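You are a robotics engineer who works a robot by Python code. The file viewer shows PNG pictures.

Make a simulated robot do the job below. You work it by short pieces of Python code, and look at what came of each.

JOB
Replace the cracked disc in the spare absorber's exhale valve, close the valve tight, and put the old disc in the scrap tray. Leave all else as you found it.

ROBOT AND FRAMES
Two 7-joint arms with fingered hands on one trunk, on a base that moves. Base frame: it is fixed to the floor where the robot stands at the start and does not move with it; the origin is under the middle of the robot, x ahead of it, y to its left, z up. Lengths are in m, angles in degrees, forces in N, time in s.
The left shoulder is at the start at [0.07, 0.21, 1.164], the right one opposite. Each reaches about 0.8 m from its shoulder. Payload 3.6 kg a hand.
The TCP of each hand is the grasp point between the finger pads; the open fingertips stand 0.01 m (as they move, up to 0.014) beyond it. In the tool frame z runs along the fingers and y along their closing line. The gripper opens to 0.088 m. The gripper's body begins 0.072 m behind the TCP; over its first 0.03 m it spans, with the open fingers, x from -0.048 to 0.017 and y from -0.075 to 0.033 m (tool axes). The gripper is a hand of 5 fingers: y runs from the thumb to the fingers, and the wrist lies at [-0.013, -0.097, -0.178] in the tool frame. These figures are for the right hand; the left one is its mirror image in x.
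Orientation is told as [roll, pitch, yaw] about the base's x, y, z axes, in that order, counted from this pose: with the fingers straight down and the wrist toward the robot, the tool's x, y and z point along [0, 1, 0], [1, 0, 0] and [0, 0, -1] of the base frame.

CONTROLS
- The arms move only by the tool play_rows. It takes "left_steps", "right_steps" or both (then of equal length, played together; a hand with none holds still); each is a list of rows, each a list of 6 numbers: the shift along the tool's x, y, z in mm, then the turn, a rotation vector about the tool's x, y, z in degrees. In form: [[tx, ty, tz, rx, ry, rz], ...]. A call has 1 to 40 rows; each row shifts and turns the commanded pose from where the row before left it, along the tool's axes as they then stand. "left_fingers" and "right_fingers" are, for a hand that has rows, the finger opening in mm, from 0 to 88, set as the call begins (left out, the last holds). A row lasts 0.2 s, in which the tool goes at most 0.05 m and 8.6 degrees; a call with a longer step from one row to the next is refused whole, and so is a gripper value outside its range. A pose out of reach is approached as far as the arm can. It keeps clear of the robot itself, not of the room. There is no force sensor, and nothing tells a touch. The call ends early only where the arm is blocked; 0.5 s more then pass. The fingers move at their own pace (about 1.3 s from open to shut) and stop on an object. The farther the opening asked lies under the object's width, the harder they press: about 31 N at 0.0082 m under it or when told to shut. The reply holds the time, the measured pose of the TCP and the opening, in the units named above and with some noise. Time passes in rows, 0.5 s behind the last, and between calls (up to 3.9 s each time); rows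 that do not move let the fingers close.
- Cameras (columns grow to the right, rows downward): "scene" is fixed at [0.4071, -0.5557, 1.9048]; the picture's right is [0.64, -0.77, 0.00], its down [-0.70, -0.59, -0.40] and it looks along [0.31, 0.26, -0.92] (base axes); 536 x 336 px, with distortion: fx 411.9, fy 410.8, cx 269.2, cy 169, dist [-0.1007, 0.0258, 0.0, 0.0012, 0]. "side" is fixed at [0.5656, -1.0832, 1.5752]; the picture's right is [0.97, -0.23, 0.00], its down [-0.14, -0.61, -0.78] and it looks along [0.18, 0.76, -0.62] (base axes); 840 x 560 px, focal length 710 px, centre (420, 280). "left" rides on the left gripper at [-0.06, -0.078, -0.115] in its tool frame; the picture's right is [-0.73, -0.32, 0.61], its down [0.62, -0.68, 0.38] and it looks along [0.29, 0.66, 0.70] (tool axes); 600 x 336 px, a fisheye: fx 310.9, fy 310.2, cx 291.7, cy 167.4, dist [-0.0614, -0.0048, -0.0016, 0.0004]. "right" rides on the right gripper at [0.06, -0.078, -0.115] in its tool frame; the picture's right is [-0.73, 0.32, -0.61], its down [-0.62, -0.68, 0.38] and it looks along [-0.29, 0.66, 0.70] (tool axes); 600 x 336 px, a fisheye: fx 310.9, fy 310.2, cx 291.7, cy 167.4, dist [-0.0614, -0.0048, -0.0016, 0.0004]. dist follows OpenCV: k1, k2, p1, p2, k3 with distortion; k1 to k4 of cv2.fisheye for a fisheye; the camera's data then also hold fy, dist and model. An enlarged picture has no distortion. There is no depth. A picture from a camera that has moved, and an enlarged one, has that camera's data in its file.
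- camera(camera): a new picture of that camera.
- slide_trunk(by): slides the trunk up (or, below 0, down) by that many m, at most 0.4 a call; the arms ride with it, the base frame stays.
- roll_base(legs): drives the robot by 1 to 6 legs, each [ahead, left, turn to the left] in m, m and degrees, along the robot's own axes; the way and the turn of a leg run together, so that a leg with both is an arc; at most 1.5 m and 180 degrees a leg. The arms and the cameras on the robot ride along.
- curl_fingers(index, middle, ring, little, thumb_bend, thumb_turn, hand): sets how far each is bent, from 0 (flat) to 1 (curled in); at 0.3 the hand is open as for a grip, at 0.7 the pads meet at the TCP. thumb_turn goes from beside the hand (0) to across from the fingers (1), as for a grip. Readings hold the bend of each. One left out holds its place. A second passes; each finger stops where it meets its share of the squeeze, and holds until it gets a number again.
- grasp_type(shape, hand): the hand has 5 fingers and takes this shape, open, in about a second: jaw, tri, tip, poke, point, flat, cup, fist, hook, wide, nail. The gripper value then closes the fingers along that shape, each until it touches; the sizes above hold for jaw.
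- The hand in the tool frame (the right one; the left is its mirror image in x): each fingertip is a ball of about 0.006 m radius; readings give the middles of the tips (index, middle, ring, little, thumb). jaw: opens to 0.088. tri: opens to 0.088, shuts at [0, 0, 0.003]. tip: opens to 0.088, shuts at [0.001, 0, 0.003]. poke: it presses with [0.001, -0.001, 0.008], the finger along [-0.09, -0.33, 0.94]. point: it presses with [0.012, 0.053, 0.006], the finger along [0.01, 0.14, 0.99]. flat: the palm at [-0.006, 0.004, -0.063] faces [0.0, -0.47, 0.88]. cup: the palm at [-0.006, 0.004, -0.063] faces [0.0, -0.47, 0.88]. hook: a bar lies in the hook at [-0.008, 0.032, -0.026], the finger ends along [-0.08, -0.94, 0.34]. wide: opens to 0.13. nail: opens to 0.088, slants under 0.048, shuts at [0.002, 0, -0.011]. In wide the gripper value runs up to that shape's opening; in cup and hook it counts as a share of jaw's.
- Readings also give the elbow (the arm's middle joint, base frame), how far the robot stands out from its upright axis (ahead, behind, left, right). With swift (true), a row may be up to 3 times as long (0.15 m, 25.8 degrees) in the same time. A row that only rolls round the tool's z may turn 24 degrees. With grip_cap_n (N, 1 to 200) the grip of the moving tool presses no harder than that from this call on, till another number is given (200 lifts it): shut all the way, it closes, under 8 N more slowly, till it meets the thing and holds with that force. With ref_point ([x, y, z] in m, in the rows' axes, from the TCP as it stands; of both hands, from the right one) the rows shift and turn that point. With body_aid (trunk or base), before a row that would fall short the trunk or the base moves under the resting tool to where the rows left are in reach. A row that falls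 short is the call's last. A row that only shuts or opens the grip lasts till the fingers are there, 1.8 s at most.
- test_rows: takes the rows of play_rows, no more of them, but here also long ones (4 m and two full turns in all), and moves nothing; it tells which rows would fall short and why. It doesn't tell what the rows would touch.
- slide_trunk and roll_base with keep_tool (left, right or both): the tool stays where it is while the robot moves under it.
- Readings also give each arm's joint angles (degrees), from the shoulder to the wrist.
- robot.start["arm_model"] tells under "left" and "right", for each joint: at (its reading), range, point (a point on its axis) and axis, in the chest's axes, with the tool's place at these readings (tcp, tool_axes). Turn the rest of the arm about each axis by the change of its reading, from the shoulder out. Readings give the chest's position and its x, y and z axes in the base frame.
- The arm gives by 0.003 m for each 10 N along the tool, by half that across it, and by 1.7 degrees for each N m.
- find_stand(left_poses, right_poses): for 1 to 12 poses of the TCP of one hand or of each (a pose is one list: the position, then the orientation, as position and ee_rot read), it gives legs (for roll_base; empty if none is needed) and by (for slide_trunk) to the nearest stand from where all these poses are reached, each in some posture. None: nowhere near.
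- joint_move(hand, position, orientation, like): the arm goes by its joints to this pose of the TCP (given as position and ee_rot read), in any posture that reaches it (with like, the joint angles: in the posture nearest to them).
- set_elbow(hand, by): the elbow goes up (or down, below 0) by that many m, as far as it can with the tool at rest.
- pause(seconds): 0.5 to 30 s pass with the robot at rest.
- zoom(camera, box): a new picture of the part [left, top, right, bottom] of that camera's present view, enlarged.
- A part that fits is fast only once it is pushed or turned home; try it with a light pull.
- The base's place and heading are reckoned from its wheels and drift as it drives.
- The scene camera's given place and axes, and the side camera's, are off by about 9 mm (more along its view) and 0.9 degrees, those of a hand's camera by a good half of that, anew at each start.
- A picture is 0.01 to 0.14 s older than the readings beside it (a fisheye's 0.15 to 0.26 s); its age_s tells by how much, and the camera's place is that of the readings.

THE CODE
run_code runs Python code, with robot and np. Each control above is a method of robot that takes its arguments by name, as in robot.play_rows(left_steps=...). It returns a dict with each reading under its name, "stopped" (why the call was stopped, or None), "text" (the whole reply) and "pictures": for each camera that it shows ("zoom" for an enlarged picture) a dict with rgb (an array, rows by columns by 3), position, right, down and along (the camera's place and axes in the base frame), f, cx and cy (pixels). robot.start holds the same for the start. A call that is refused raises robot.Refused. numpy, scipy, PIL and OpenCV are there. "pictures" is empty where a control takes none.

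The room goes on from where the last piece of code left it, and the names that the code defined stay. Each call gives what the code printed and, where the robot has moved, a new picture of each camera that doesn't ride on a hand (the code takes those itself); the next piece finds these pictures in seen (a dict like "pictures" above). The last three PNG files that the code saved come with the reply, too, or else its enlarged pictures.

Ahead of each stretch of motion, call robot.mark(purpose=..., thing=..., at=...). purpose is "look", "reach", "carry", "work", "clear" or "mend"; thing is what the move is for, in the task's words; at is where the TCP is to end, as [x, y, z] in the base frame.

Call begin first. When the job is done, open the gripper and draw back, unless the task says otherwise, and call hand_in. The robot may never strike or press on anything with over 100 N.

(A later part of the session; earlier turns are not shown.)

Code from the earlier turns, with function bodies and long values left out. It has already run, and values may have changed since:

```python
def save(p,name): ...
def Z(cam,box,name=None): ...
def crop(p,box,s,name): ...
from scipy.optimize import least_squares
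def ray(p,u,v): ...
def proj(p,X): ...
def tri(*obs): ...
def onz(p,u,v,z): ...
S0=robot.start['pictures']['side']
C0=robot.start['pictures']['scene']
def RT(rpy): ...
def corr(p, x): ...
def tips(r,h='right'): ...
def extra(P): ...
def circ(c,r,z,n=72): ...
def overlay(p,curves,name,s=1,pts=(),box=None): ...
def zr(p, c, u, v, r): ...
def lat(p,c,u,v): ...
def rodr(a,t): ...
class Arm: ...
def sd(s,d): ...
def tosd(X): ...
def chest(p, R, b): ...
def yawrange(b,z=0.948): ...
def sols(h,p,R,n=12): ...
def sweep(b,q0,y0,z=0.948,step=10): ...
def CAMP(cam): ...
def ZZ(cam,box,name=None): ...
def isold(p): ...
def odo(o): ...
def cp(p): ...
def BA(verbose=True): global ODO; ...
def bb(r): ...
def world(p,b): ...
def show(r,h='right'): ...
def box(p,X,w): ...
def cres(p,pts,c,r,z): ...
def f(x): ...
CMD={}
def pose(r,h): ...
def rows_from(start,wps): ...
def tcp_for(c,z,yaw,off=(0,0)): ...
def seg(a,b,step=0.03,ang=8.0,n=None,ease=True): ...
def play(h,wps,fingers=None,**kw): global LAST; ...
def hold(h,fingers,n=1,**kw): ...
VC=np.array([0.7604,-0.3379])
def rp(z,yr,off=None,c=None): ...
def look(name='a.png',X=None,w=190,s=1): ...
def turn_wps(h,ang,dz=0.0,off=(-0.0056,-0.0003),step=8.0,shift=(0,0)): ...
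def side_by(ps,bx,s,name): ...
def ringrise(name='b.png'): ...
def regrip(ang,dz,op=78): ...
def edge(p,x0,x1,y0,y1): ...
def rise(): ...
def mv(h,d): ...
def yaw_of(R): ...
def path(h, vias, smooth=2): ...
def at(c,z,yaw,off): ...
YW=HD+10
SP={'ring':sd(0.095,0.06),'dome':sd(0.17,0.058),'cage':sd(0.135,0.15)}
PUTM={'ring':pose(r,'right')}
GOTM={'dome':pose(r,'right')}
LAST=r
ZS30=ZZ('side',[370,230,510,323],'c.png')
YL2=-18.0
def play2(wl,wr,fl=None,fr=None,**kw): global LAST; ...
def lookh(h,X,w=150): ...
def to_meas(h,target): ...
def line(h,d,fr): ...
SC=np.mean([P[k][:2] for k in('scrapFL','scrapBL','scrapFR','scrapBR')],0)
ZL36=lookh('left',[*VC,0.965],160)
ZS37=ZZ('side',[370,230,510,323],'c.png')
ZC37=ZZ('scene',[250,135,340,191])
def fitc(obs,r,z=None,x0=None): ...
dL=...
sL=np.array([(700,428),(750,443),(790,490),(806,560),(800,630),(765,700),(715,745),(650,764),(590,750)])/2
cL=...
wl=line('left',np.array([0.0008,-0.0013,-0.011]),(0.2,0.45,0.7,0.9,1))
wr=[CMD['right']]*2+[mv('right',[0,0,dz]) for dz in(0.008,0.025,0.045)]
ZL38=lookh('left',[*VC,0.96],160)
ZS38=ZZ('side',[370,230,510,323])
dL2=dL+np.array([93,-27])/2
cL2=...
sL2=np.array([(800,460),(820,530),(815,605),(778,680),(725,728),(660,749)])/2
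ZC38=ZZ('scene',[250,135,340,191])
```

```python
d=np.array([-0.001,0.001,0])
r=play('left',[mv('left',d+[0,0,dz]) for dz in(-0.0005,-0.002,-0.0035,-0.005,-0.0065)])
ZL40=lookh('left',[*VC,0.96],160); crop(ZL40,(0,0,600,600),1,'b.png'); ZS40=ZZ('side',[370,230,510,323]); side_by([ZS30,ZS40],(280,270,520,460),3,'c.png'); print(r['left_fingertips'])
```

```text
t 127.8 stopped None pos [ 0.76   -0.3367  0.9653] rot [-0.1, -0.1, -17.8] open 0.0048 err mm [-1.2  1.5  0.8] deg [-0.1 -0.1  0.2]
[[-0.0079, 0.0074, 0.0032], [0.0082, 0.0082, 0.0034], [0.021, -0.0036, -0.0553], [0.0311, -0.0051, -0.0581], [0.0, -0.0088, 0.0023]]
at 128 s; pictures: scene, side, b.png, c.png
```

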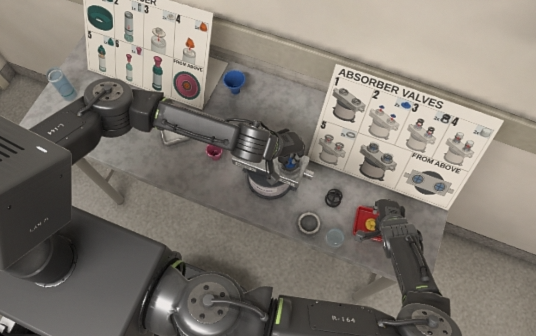

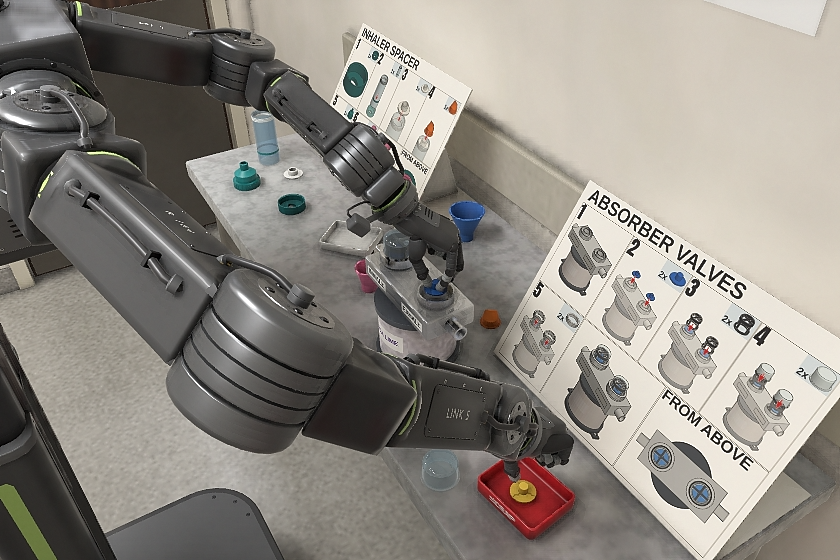

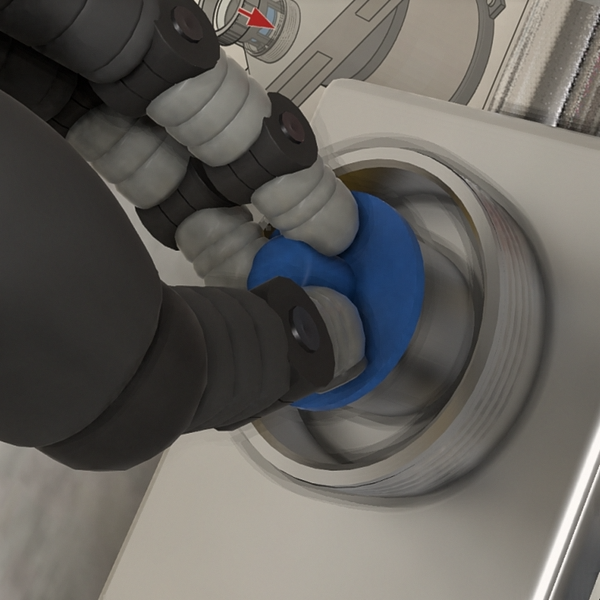

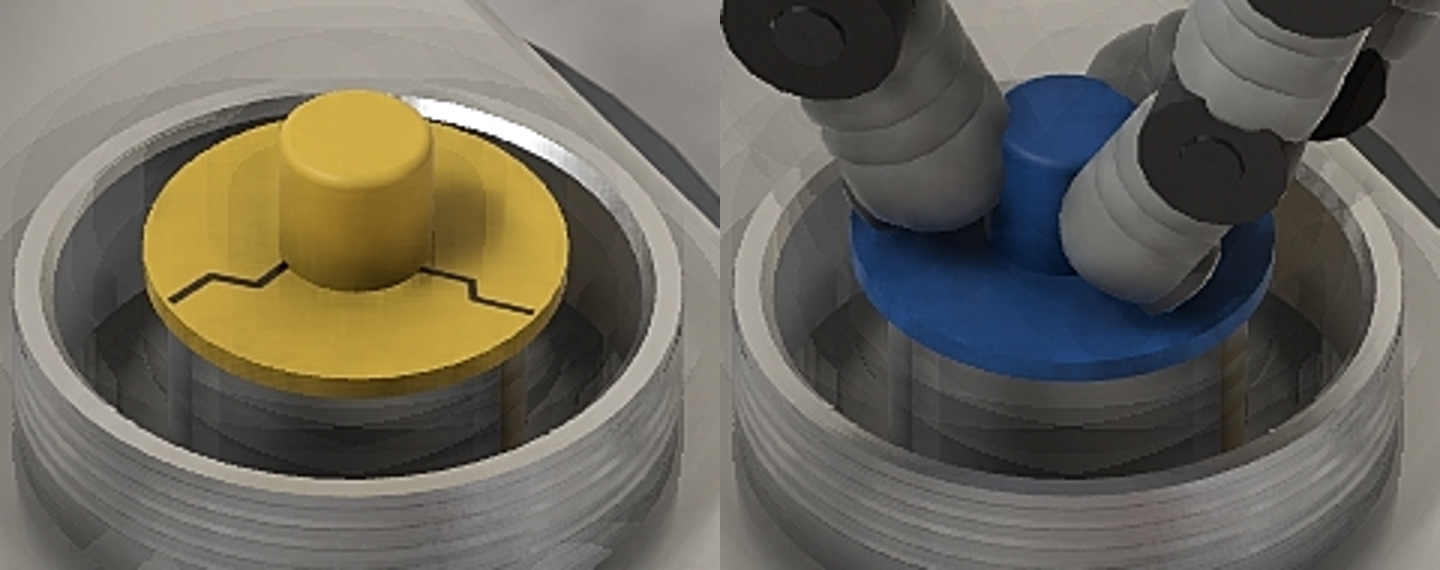

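```python
g=mv('left',[0.0002,-0.0005,-0.001])
r=play('left',[g])
robot.mark(purpose='clear',thing='new disc',at=[0.70,-0.06,1.1])
r=play('left',[g,g]+[mv('left',[0,0,dz]) for dz in(0.006,0.02,0.04)],28)
ZS41=ZZ('side',[370,230,510,323]); side_by([ZS30,ZS41],(280,270,520,460),3,'a.png')
ZL41=lookh('left',[*VC,0.96],130); crop(ZL41,(0,0,600,600),2,'b.png')
ZC41=ZZ('scene',box(C0,[*SP['cage'],0.82],90)); kk=PUTM['cage'][0]
overlay(ZC41,[circ(kk,0.0195,0.839),circ(kk,0.022,0.801)],'c.png',3,box=(160,60,380,280))
```

```text
t 128.4 stopped None pos [ 0.7591 -0.338   0.9643] rot [-0.1, -0.1, -17.8] open 0.005 err mm [-2.3  0.7  0.8] deg [-0.1 -0.1  0.2]
t 131.0 stopped None pos [ 0.7598 -0.3388  1.0058] rot [-0.1, -0.1, -17.8] open 0.0286 err mm [-1.6 -0.1  2.3] deg [-0.1 -0.1  0.2]
at 131 s; pictures: scene, side, a.png, b.png, c.png
```

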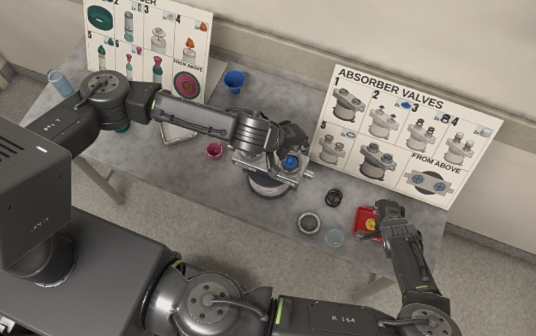

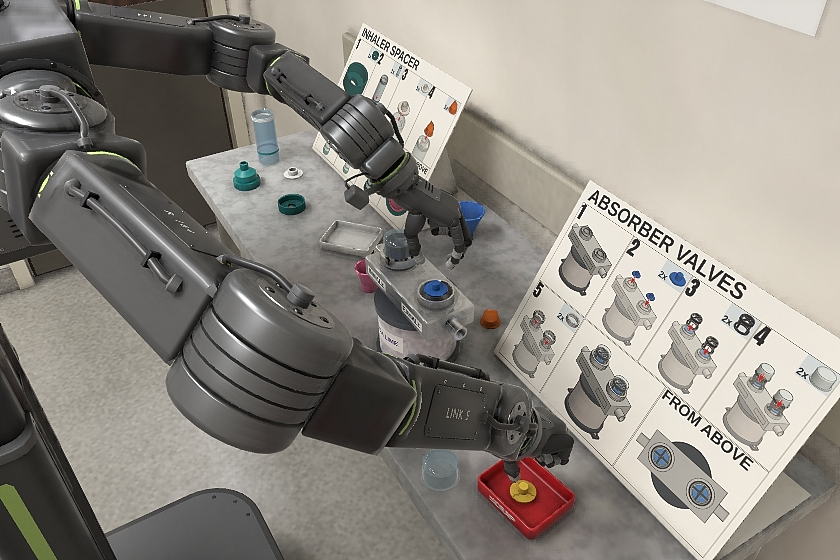

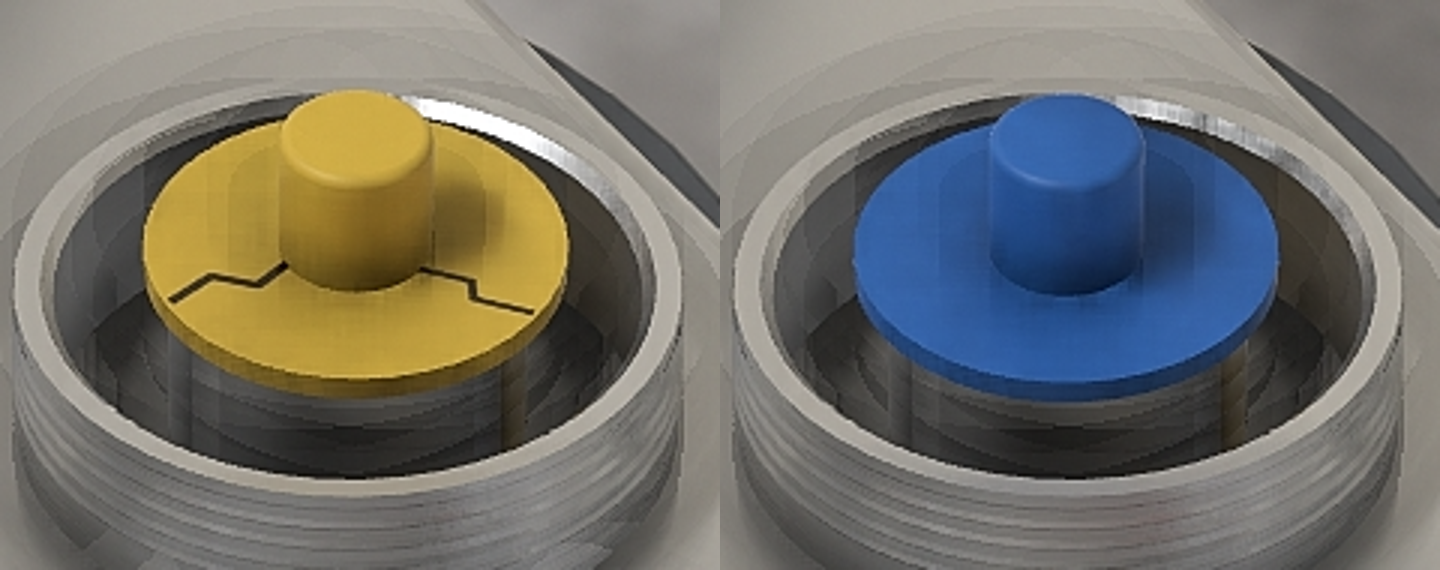

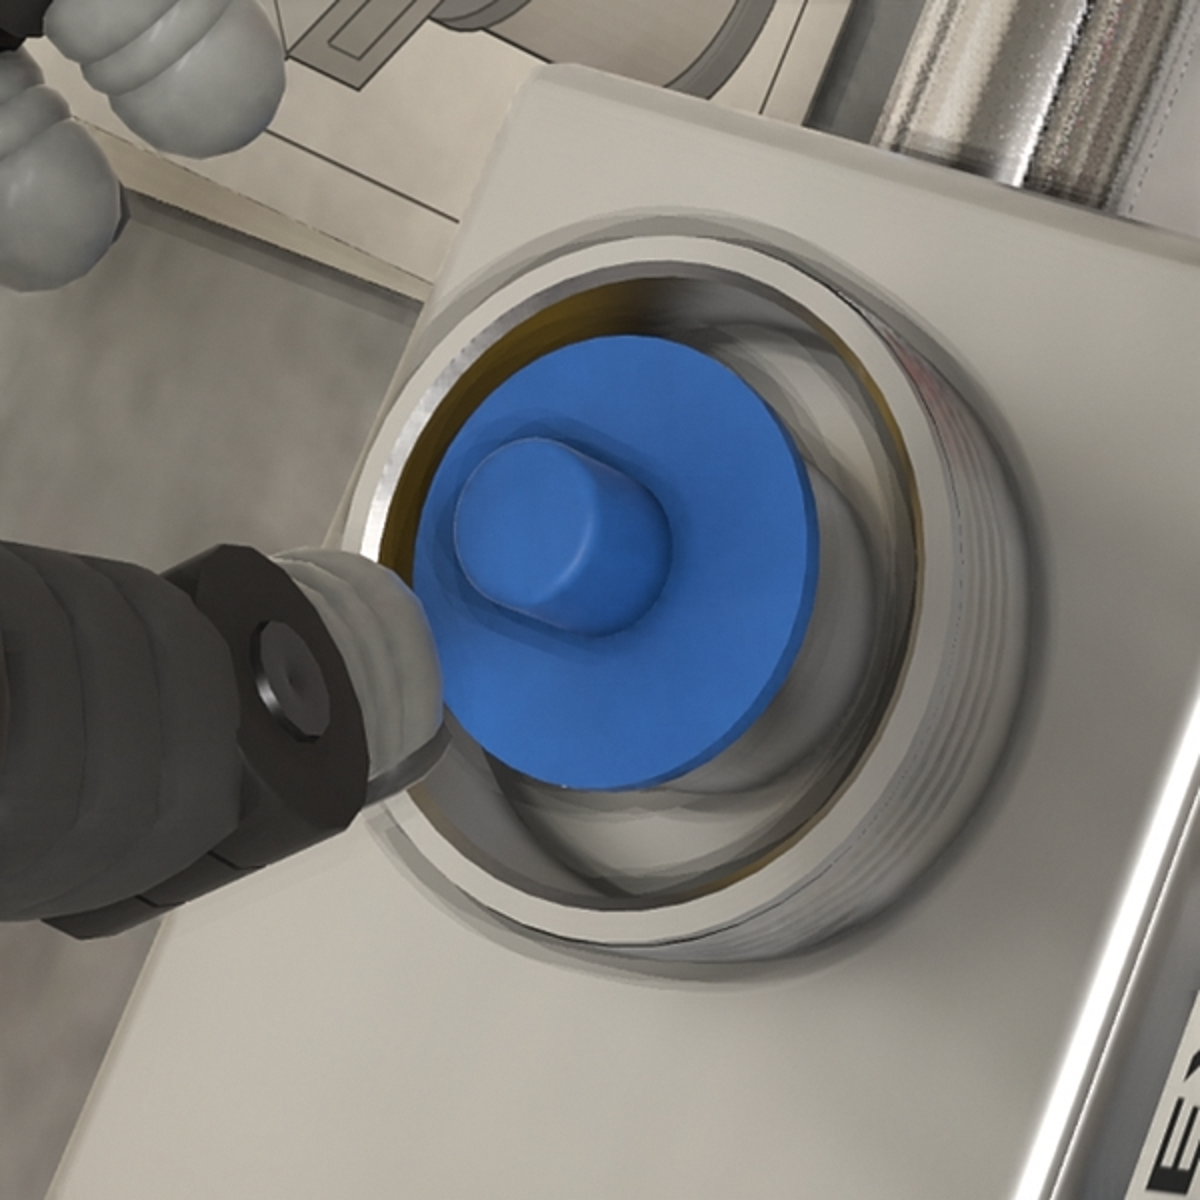

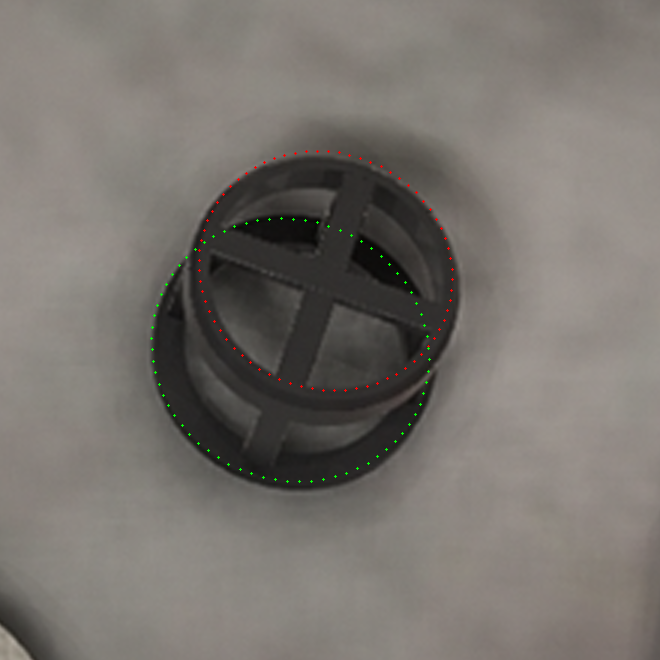

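```python
CG=np.array([0.8036,-0.4641])
robot.mark(purpose='reach',thing='exhale valve cage',at=[0.8036,-0.4641,0.836])
EB=np.array([0.0007,-0.0012,-0.0013])
wr=path('right',[(np.r_[0.808,-0.56,0.885],YW,0.025),(np.r_[CG,0.88]+EB,YW,0.03),(np.r_[CG,0.836]+EB,YW,0.013)])
wl=path('left',[(np.r_[0.755,-0.31,1.04],YL2,0.03),(np.r_[0.70,-0.06,1.13],YL2,0.04)])
r=play2(wl,wr,None,58)
ZR42=lookh('right',[*CG,0.83],170); overlay(ZR42,[circ(CG,0.021,0.8365),circ(CG,0.022,0.801)],'a.png',2,pts=tips(r))
ZS42=ZZ('side',box(S0,[*CG,0.82],140)); overlay(ZS42,[circ(CG,0.021,0.8365),circ(CG,0.022,0.801)],'b.png',1,pts=tips(r))
```

```text
left t 134.5 stopped None pos [ 0.7005 -0.0609  1.1326] rot [-0.2, -0.1, -17.8] open 0.0286 err mm [ 0.5 -0.9  2.6]
right t 134.5 stopped None pos [ 0.8046 -0.4643  0.8356] rot [0.1, 0.0, 28.4] open 0.0586 err mm [0.3 1.  0.9]
at 135 s; pictures: scene, side, a.png, b.png
```

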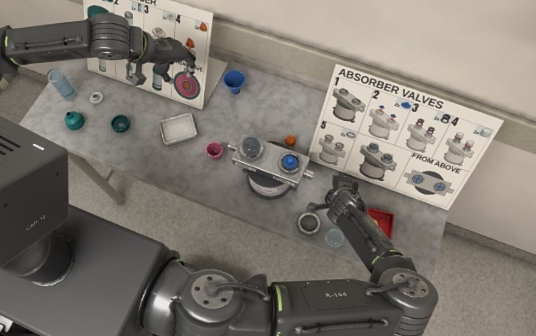

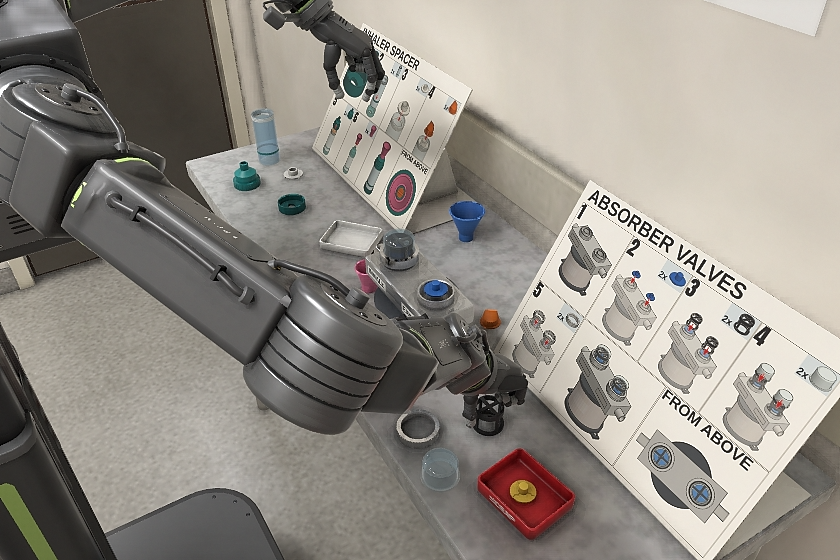

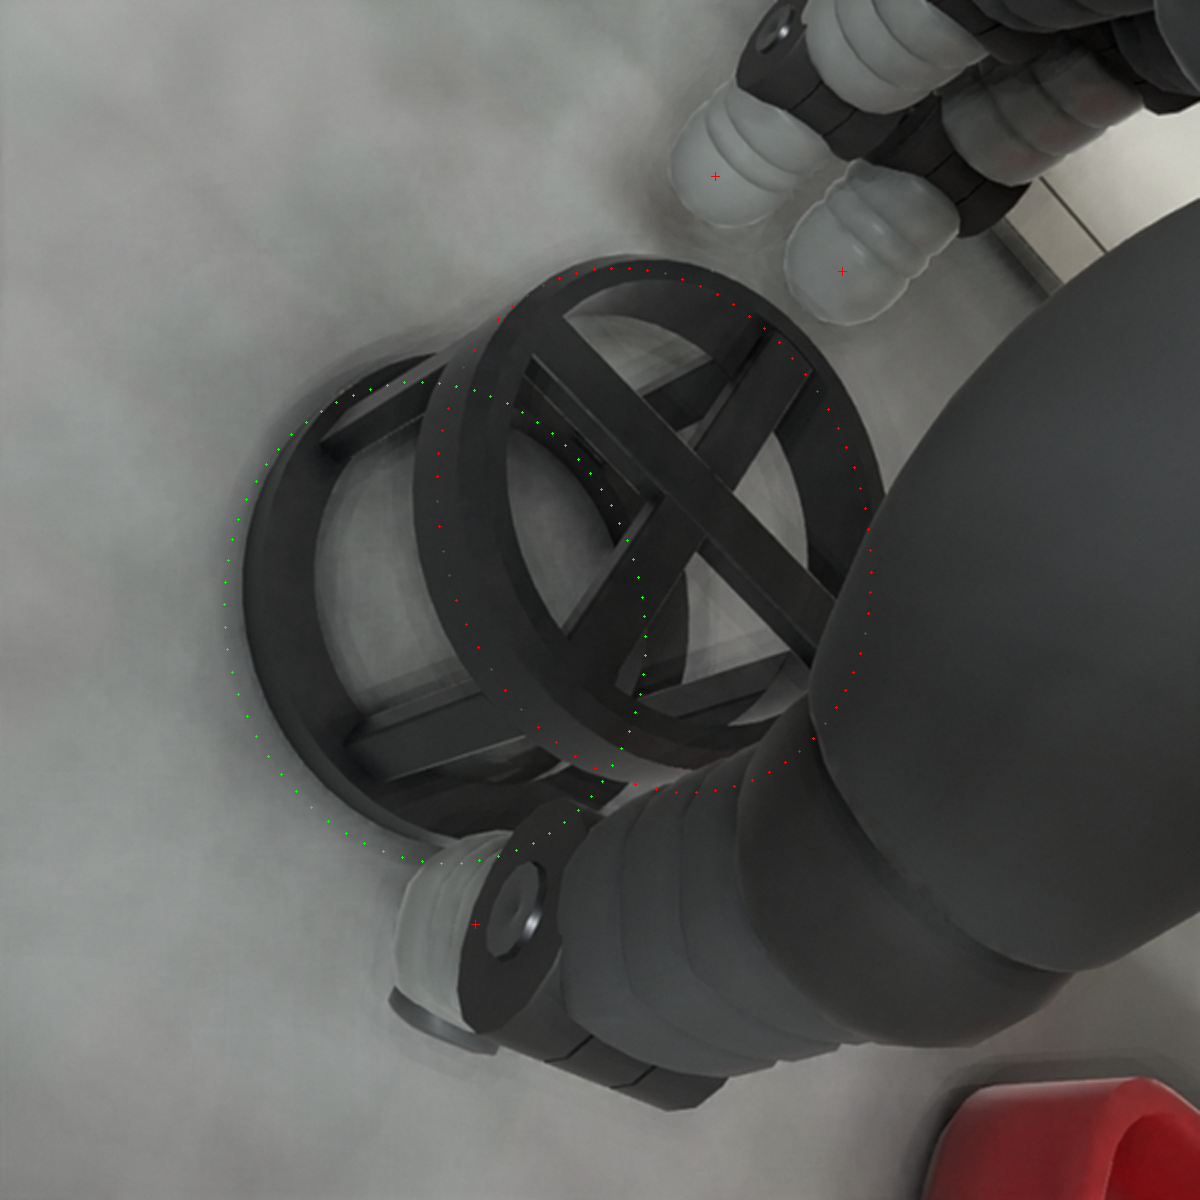

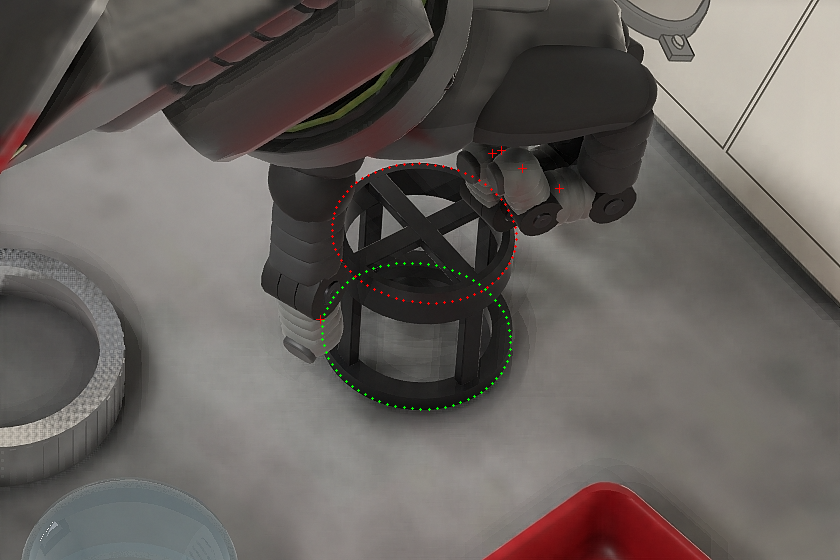

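```python
g=mv('right',[0.0005,0,0.0005])
r=play('right',[g]*5,0,grip_cap_n=8); print(r['right_fingertips']); GOTM['cage2']=pose(r,'right')
ZS43=ZZ('side',box(S0,[*CG,0.82],140)); side_by([ZS42,ZS43],(250,120,600,440),1,'c.png')
assert 0.03<r['right_opening']<0.042
robot.mark(purpose='carry',thing='exhale valve cage',at=[0.7604,-0.3377,0.972])
EB=np.array([0.0007,-0.0012,-0.001])
wr=path('right',[(np.r_[CG,0.87],YW,0.02),(np.r_[sd(0.128,0.15),0.98],YW,0.04),(np.r_[sd(0.07,0.148),1.02],YW,0.035),(np.r_[VC,1.017]+EB,YW,0.03),(np.r_[VC,1.004]+EB,YW,0.008)])
r=play('right',wr); print(r['right_fingertips'])
ZR44=lookh('right',[*VC,0.975],170); crop(ZR44,(0,0,600,600),2,'a.png')
ZL44=lookh('left',[*VC,0.975],70); crop(ZL44,(0,0,600,600),2,'b.png')
ZS44=ZZ('side',[370,230,510,323]); crop(ZS44,(270,90,550,490),3,'c.png')
```

```text
t 136.8 stopped None pos [ 0.8051 -0.4639  0.8357] rot [0.1, 0.0, 28.4] open 0.032 err mm [0.3 1.4 0.5] deg [0.1 0.  0.1]
[[0.0068, 0.0201, 0.0042], [-0.0081, 0.0186, 0.0043], [-0.0214, -0.005, -0.0535], [-0.0303, -0.006, -0.0583], [-0.0009, -0.0282, 0.0013]]
t 140.0 stopped None pos [ 0.7604 -0.3374  1.0034] rot [0.1, 0.0, 28.4] open 0.032 err mm [-0.7  1.7  0.4] deg [0.1 0.  0.1]
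[[0.0068, 0.0201, 0.0042], [-0.0082, 0.0193, 0.0024], [-0.0203, -0.0032, -0.0544], [-0.0313, -0.0049, -0.0592], [-0.0009, -0.0282, 0.0013]]
at 140 s; pictures: scene, side, a.png, b.png, c.png
```

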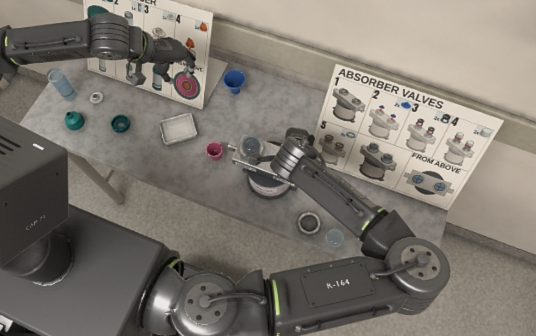

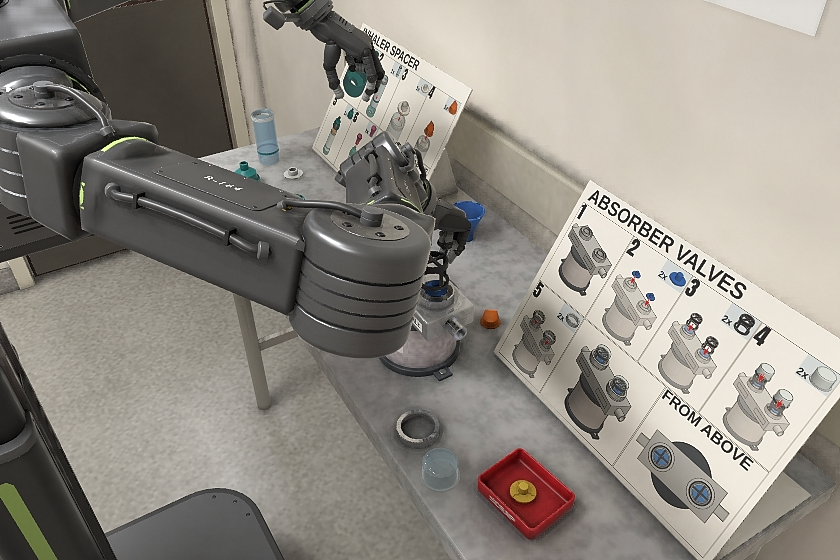

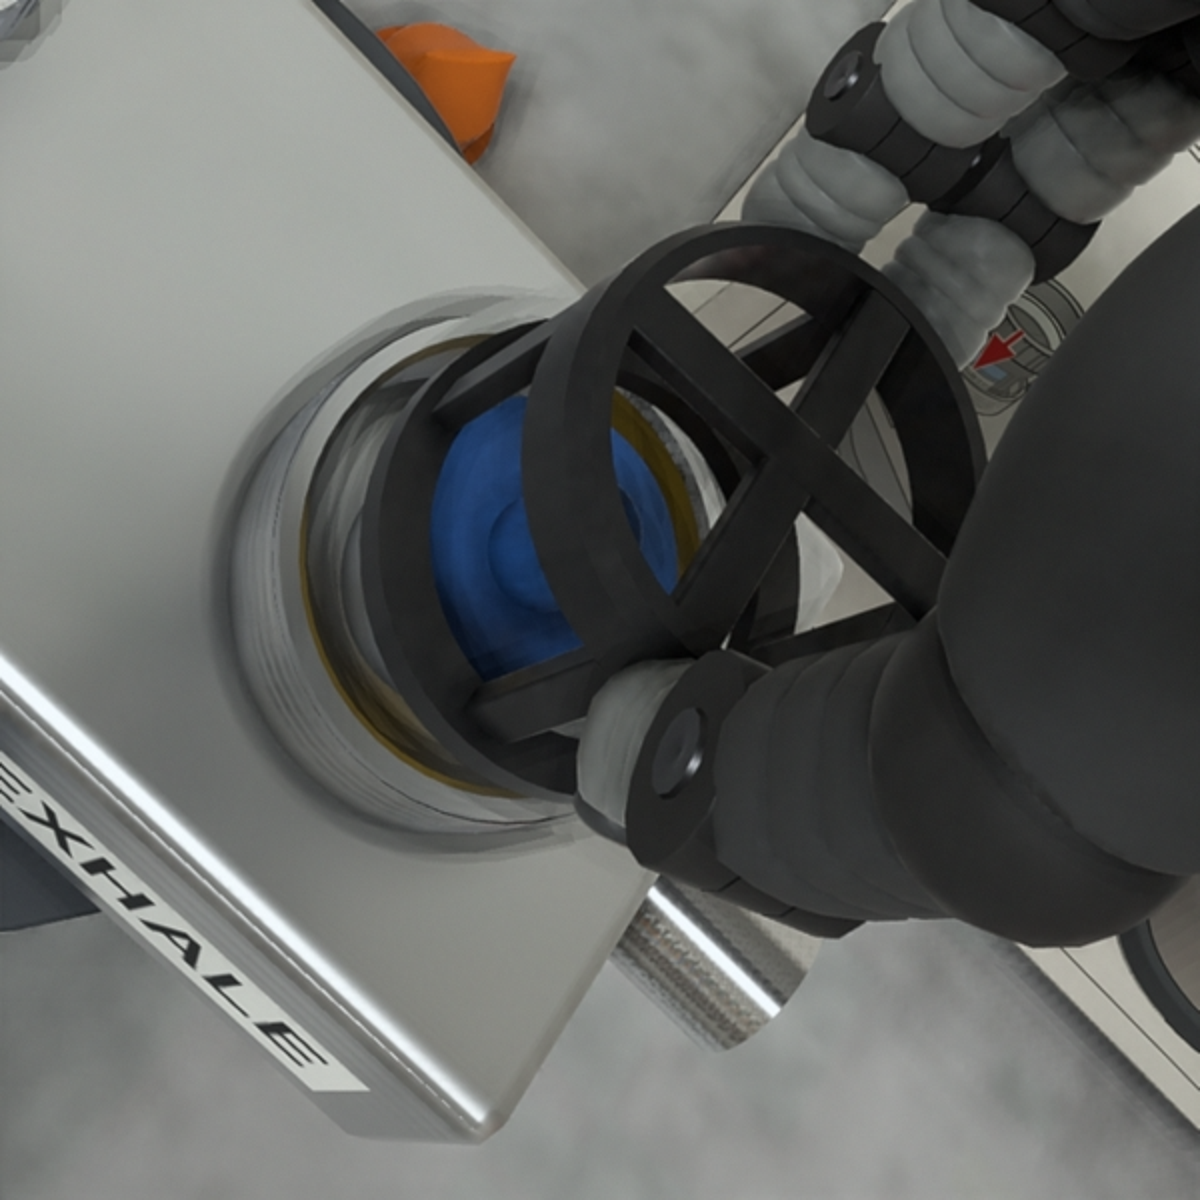

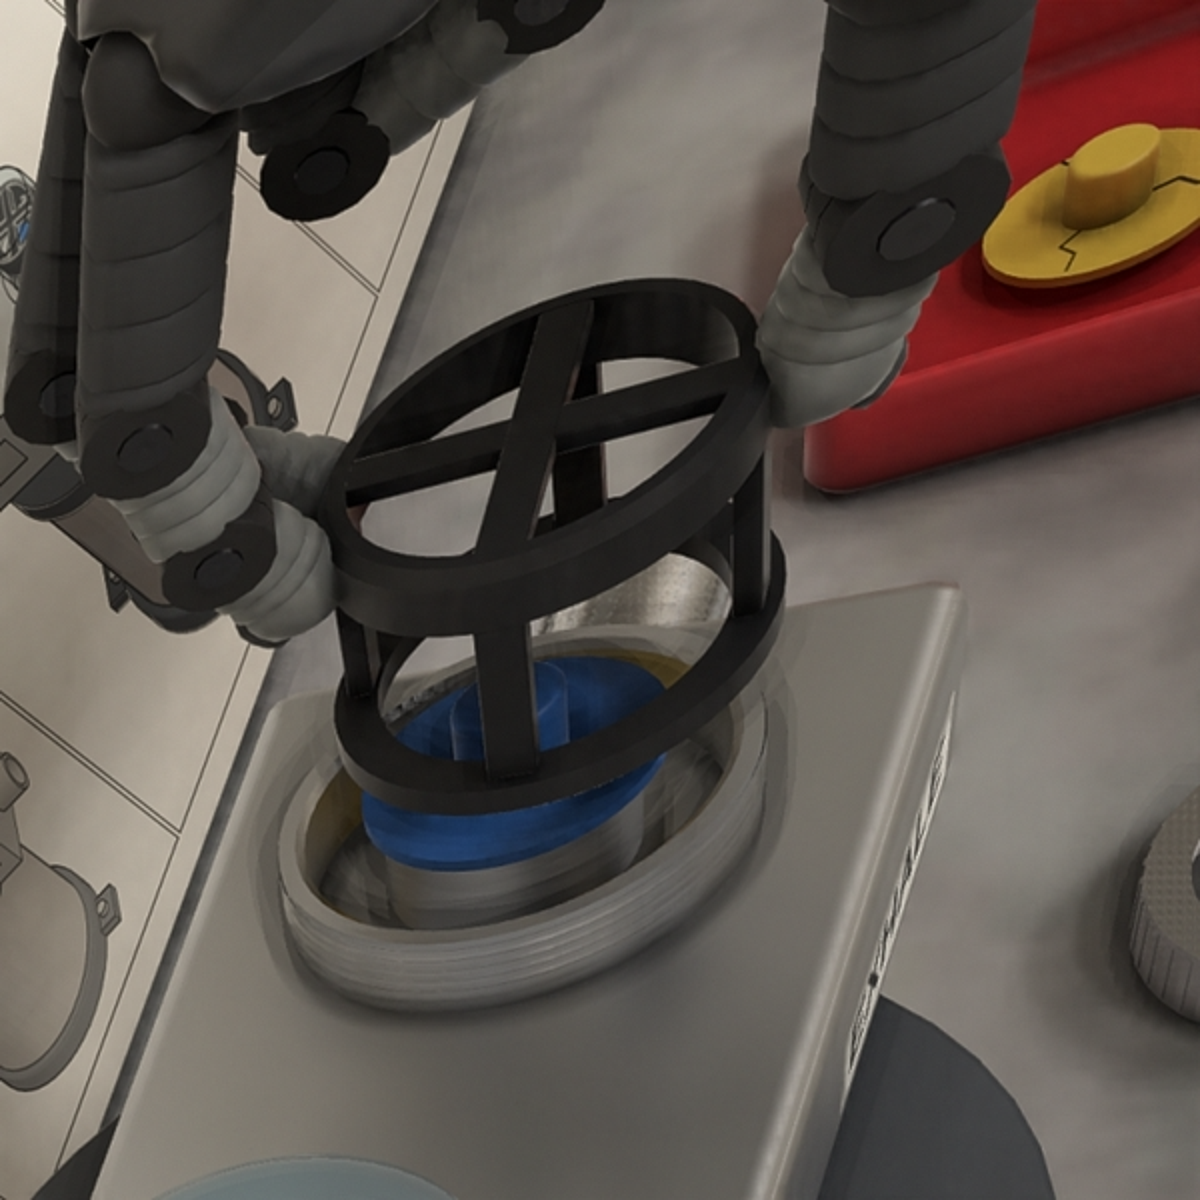

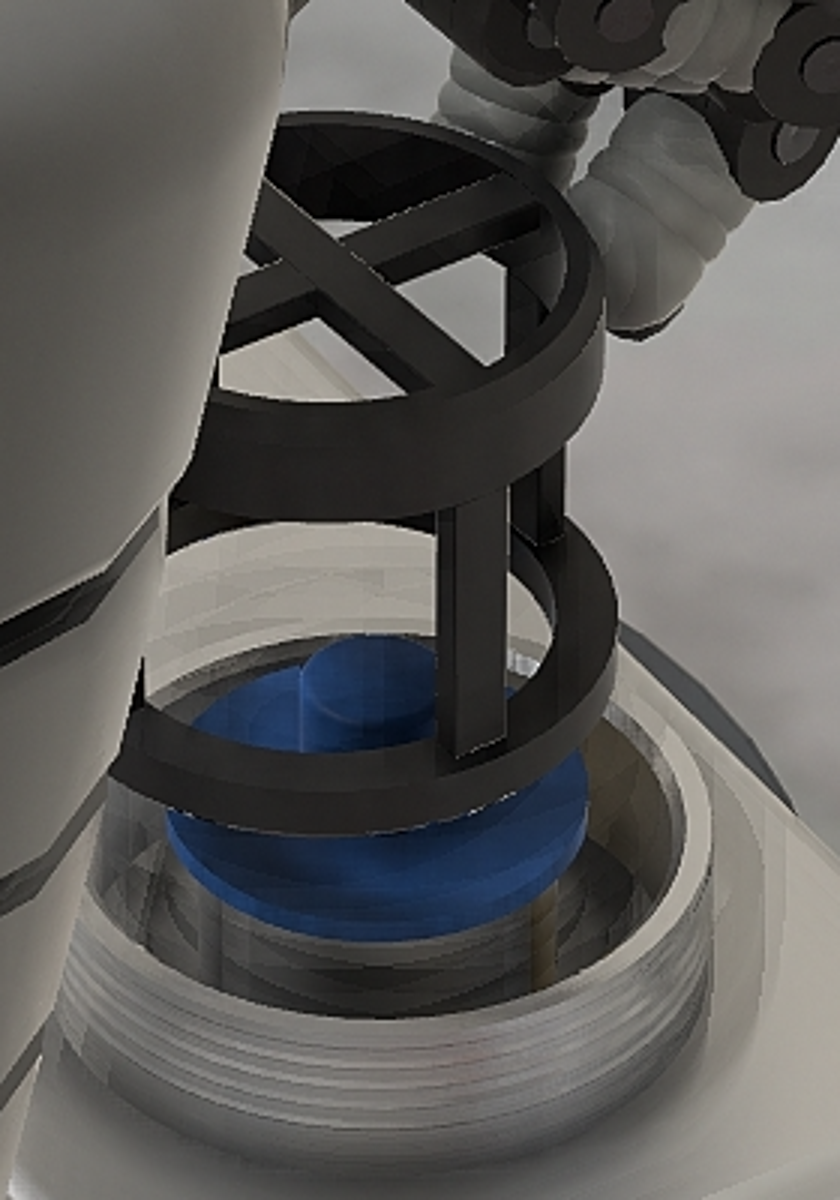

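```python
def shifted(p,col_pts,zc=0.950):
    c,sg=fitc([(p,col_pts)],0.026,zc); return np.r_[c-VC,0],sg
def relfit(views,r,z0,rfree=False):
    # views: (picture, part points, collar points)
    sh=[shifted(p,c) for p,_,c in views]; print('collar offsets',[( (s[:2]*1000).round(1),sg) for s,sg in sh])
    f=lambda x:np.concatenate([cres(p,pts,x[:2]+s[:2],x[3] if rfree else r,x[2]) for (p,pts,_),(s,_2) in zip(views,sh)])*1000
    s=least_squares(f,[*VC,z0,r] if rfree else [*VC,z0],x_scale=0.001)
    print('part - axis mm',((s.x[:2]-VC)*1000).round(2),'z,r',s.x[2:],'rms',np.std(s.fun).round(2)); return s.x
A=lambda l,s=2,o=(0,0):np.array(l,float)/s+o
fR=A([(362,530),(372,470),(365,590),(385,660),(430,730),(490,777),(560,798)])
cR=A([(283,560),(292,470),(330,395),(390,345),(290,640),(325,725),(385,790),(450,817),(520,824)])
fL=A([(340,755),(370,790),(420,808),(480,810),(560,799),(640,770),(710,730),(760,680),(785,610)])
cLL=A([(278,860),(290,900),(330,930),(400,944),(480,941),(570,918),(660,872),(730,812),(765,745)])
fS=A([(115,785),(200,820),(320,836),(430,825),(530,785),(595,720),(618,660)],3,(270,90))
cS=A([(70,940),(150,995),(260,1030),(380,1038),(500,1025),(610,985),(690,915),(712,840)],3,(270,90))
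vw=[(ZR44,fR,cR),(ZL44,fL,cLL),(ZS44,fS,cS)]
x=relfit(vw,0.022,0.969,True); x=relfit(vw,0.022,0.969)
bR=A([(522,470),(528,390),(552,320),(535,550),(570,630)]); bL=A([(345,612),(400,634),(470,634),(560,611),(650,566),(720,510),(765,440)]); bS=A([(180,495),(260,517),(340,521),(430,512),(520,480),(585,425)],3,(270,90))
xb=relfit([(ZR44,bR,cR),(ZL44,bL,cLL),(ZS44,bS,cS)],0.021,0.997)
overlay(ZL44,[circ(x[:2]+shifted(ZL44,cLL)[0][:2],0.022,x[2]),circ(VC+shifted(ZL44,cLL)[0][:2],0.026,0.95)],'b.png',2)
overlay(ZR44,[circ(x[:2]+shifted(ZR44,cR)[0][:2],0.022,x[2]),circ(VC+shifted(ZR44,cR)[0][:2],0.026,0.95)],'a.png',2)
```

```text
collar offsets [(array([0.2, 1.2]), 0.33), (array([-1.7,  0.3]), 0.26), (array([-1.1,  0.3]), 0.52)]
part - axis mm [-4.68 -1.45] z,r [0.9694 0.0224] rms 0.42
collar offsets [(array([0.2, 1.2]), 0.33), (array([-1.7,  0.3]), 0.26), (array([-1.1,  0.3]), 0.52)]
part - axis mm [-4.75 -1.42] z,r [0.9689] rms 0.46
collar offsets [(array([0.2, 1.2]), 0.33), (array([-1.7,  0.3]), 0.26), (array([-1.1,  0.3]), 0.52)]
part - axis mm [-4.41 -0.6 ] z,r [0.9975] rms 0.41
at 140 s; pictures: b.png, a.png
```

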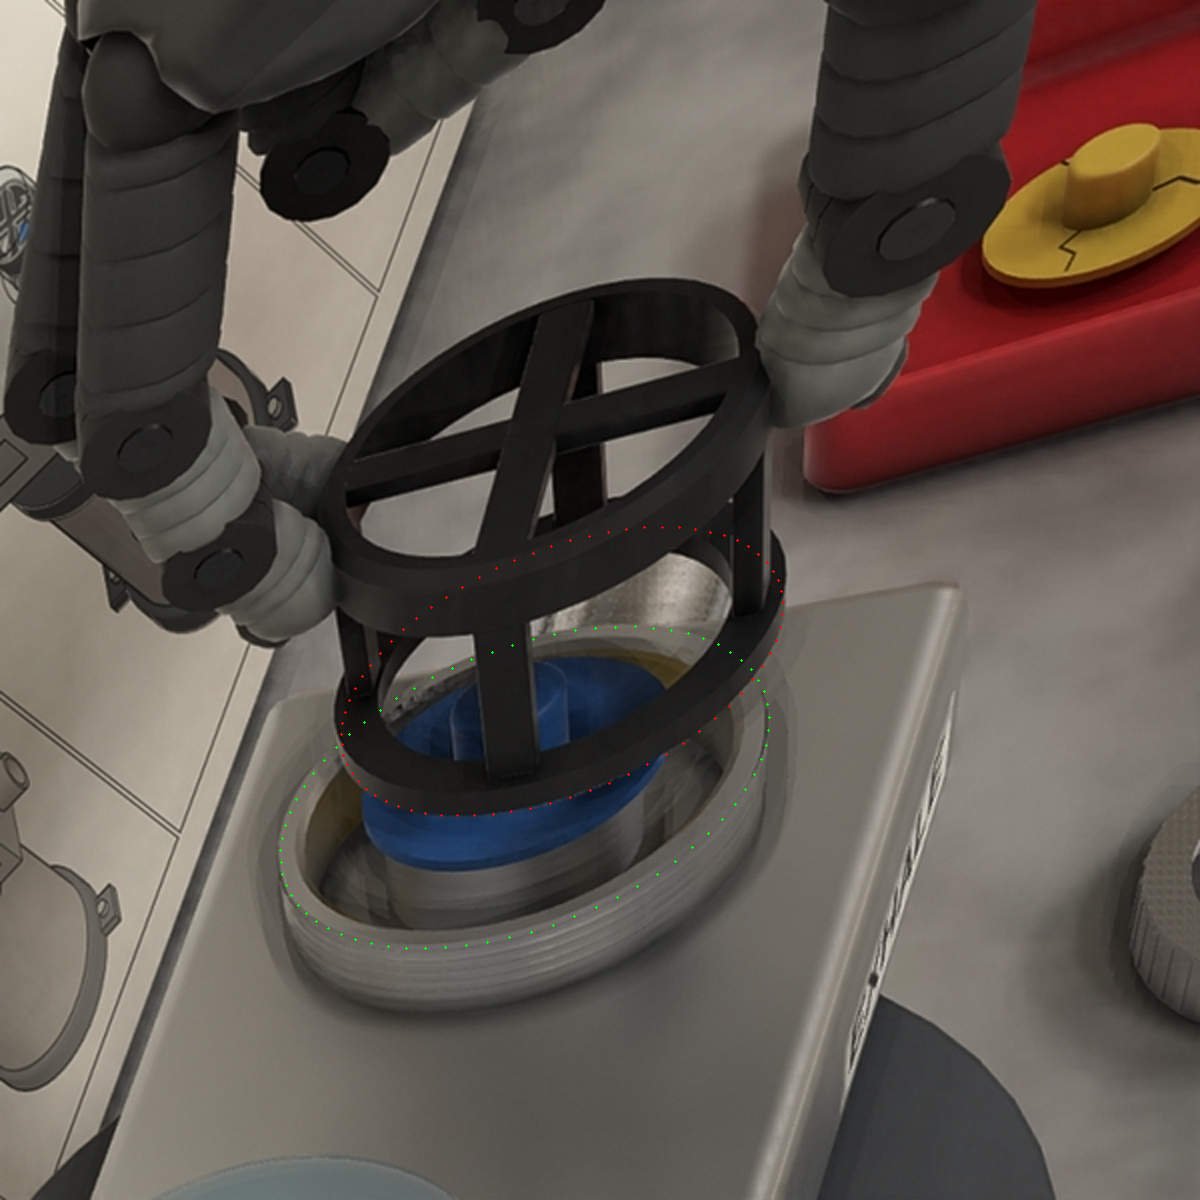

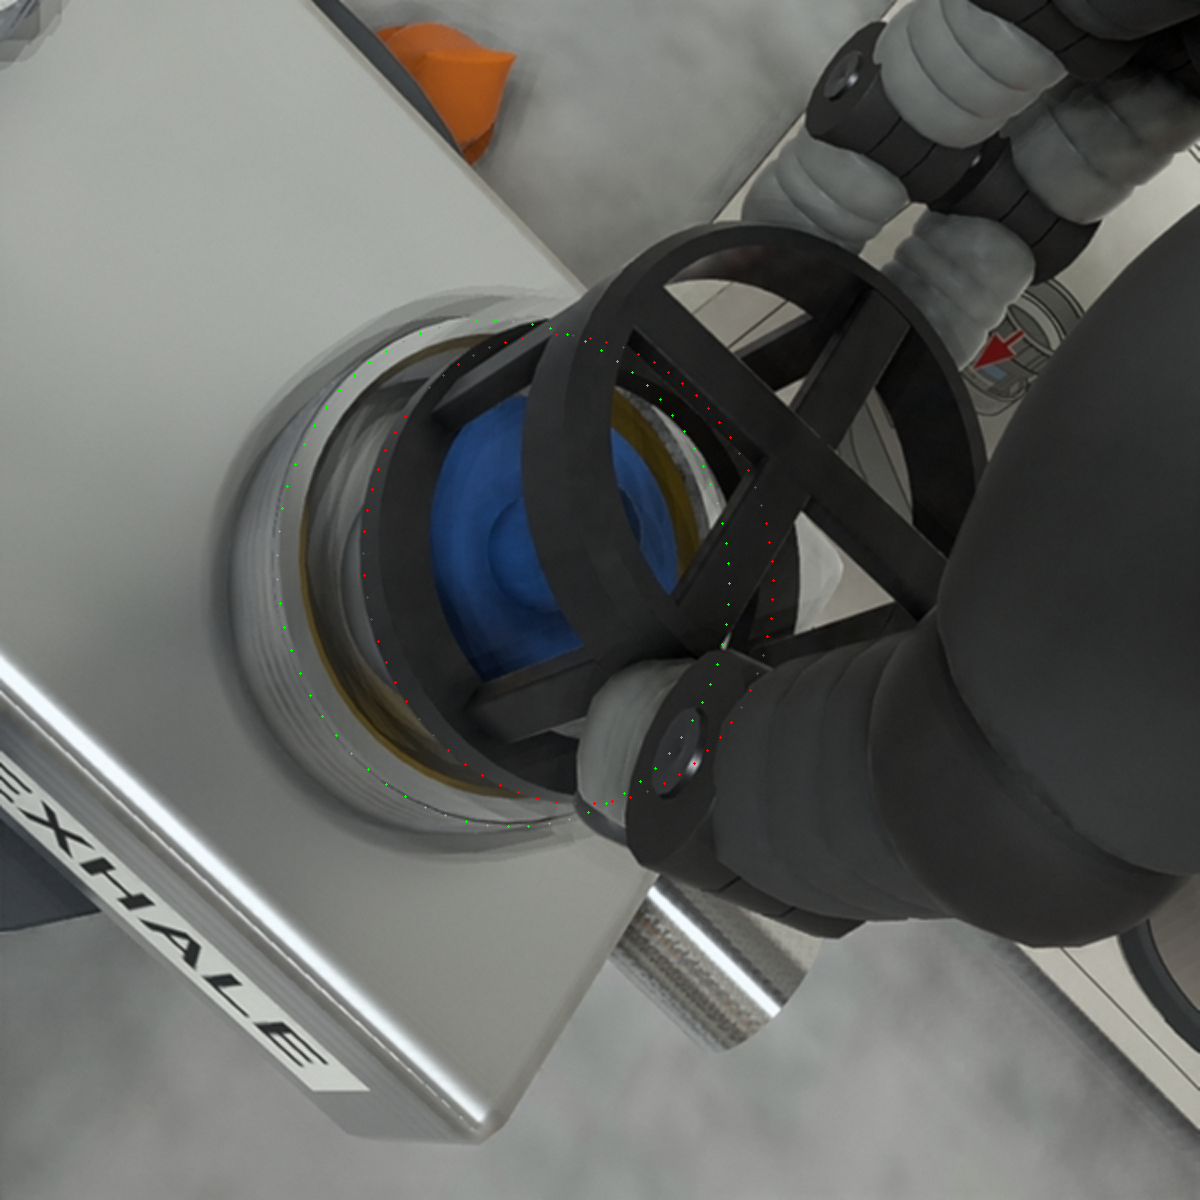

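```python
r=play('right',line('right',np.array([0.0047,0.0014,-0.011]),(0.15,0.4,0.7,0.9,1)))
def three(X,wr=170,wl=70):
    a=lookh('right',X,wr); crop(a,(0,0,600,600),2,'a.png')
    b=lookh('left',[*VC,0.975],wl); crop(b,(0,0,600,600),2,'b.png')
    c=ZZ('side',[370,230,510,323]); crop(c,(270,90,550,490),3,'c.png'); return a,b,c
ZR45,ZL45,ZS45=three([*VC,0.965])
```

```text
t 141.4 stopped None pos [ 0.765  -0.3361  0.9939] rot [0.1, 0.0, 28.4] open 0.0324 err mm [-0.8  1.6  1.9] deg [0.1 0.  0.1]
at 141 s; pictures: scene, side, a.png, b.png, c.png
```

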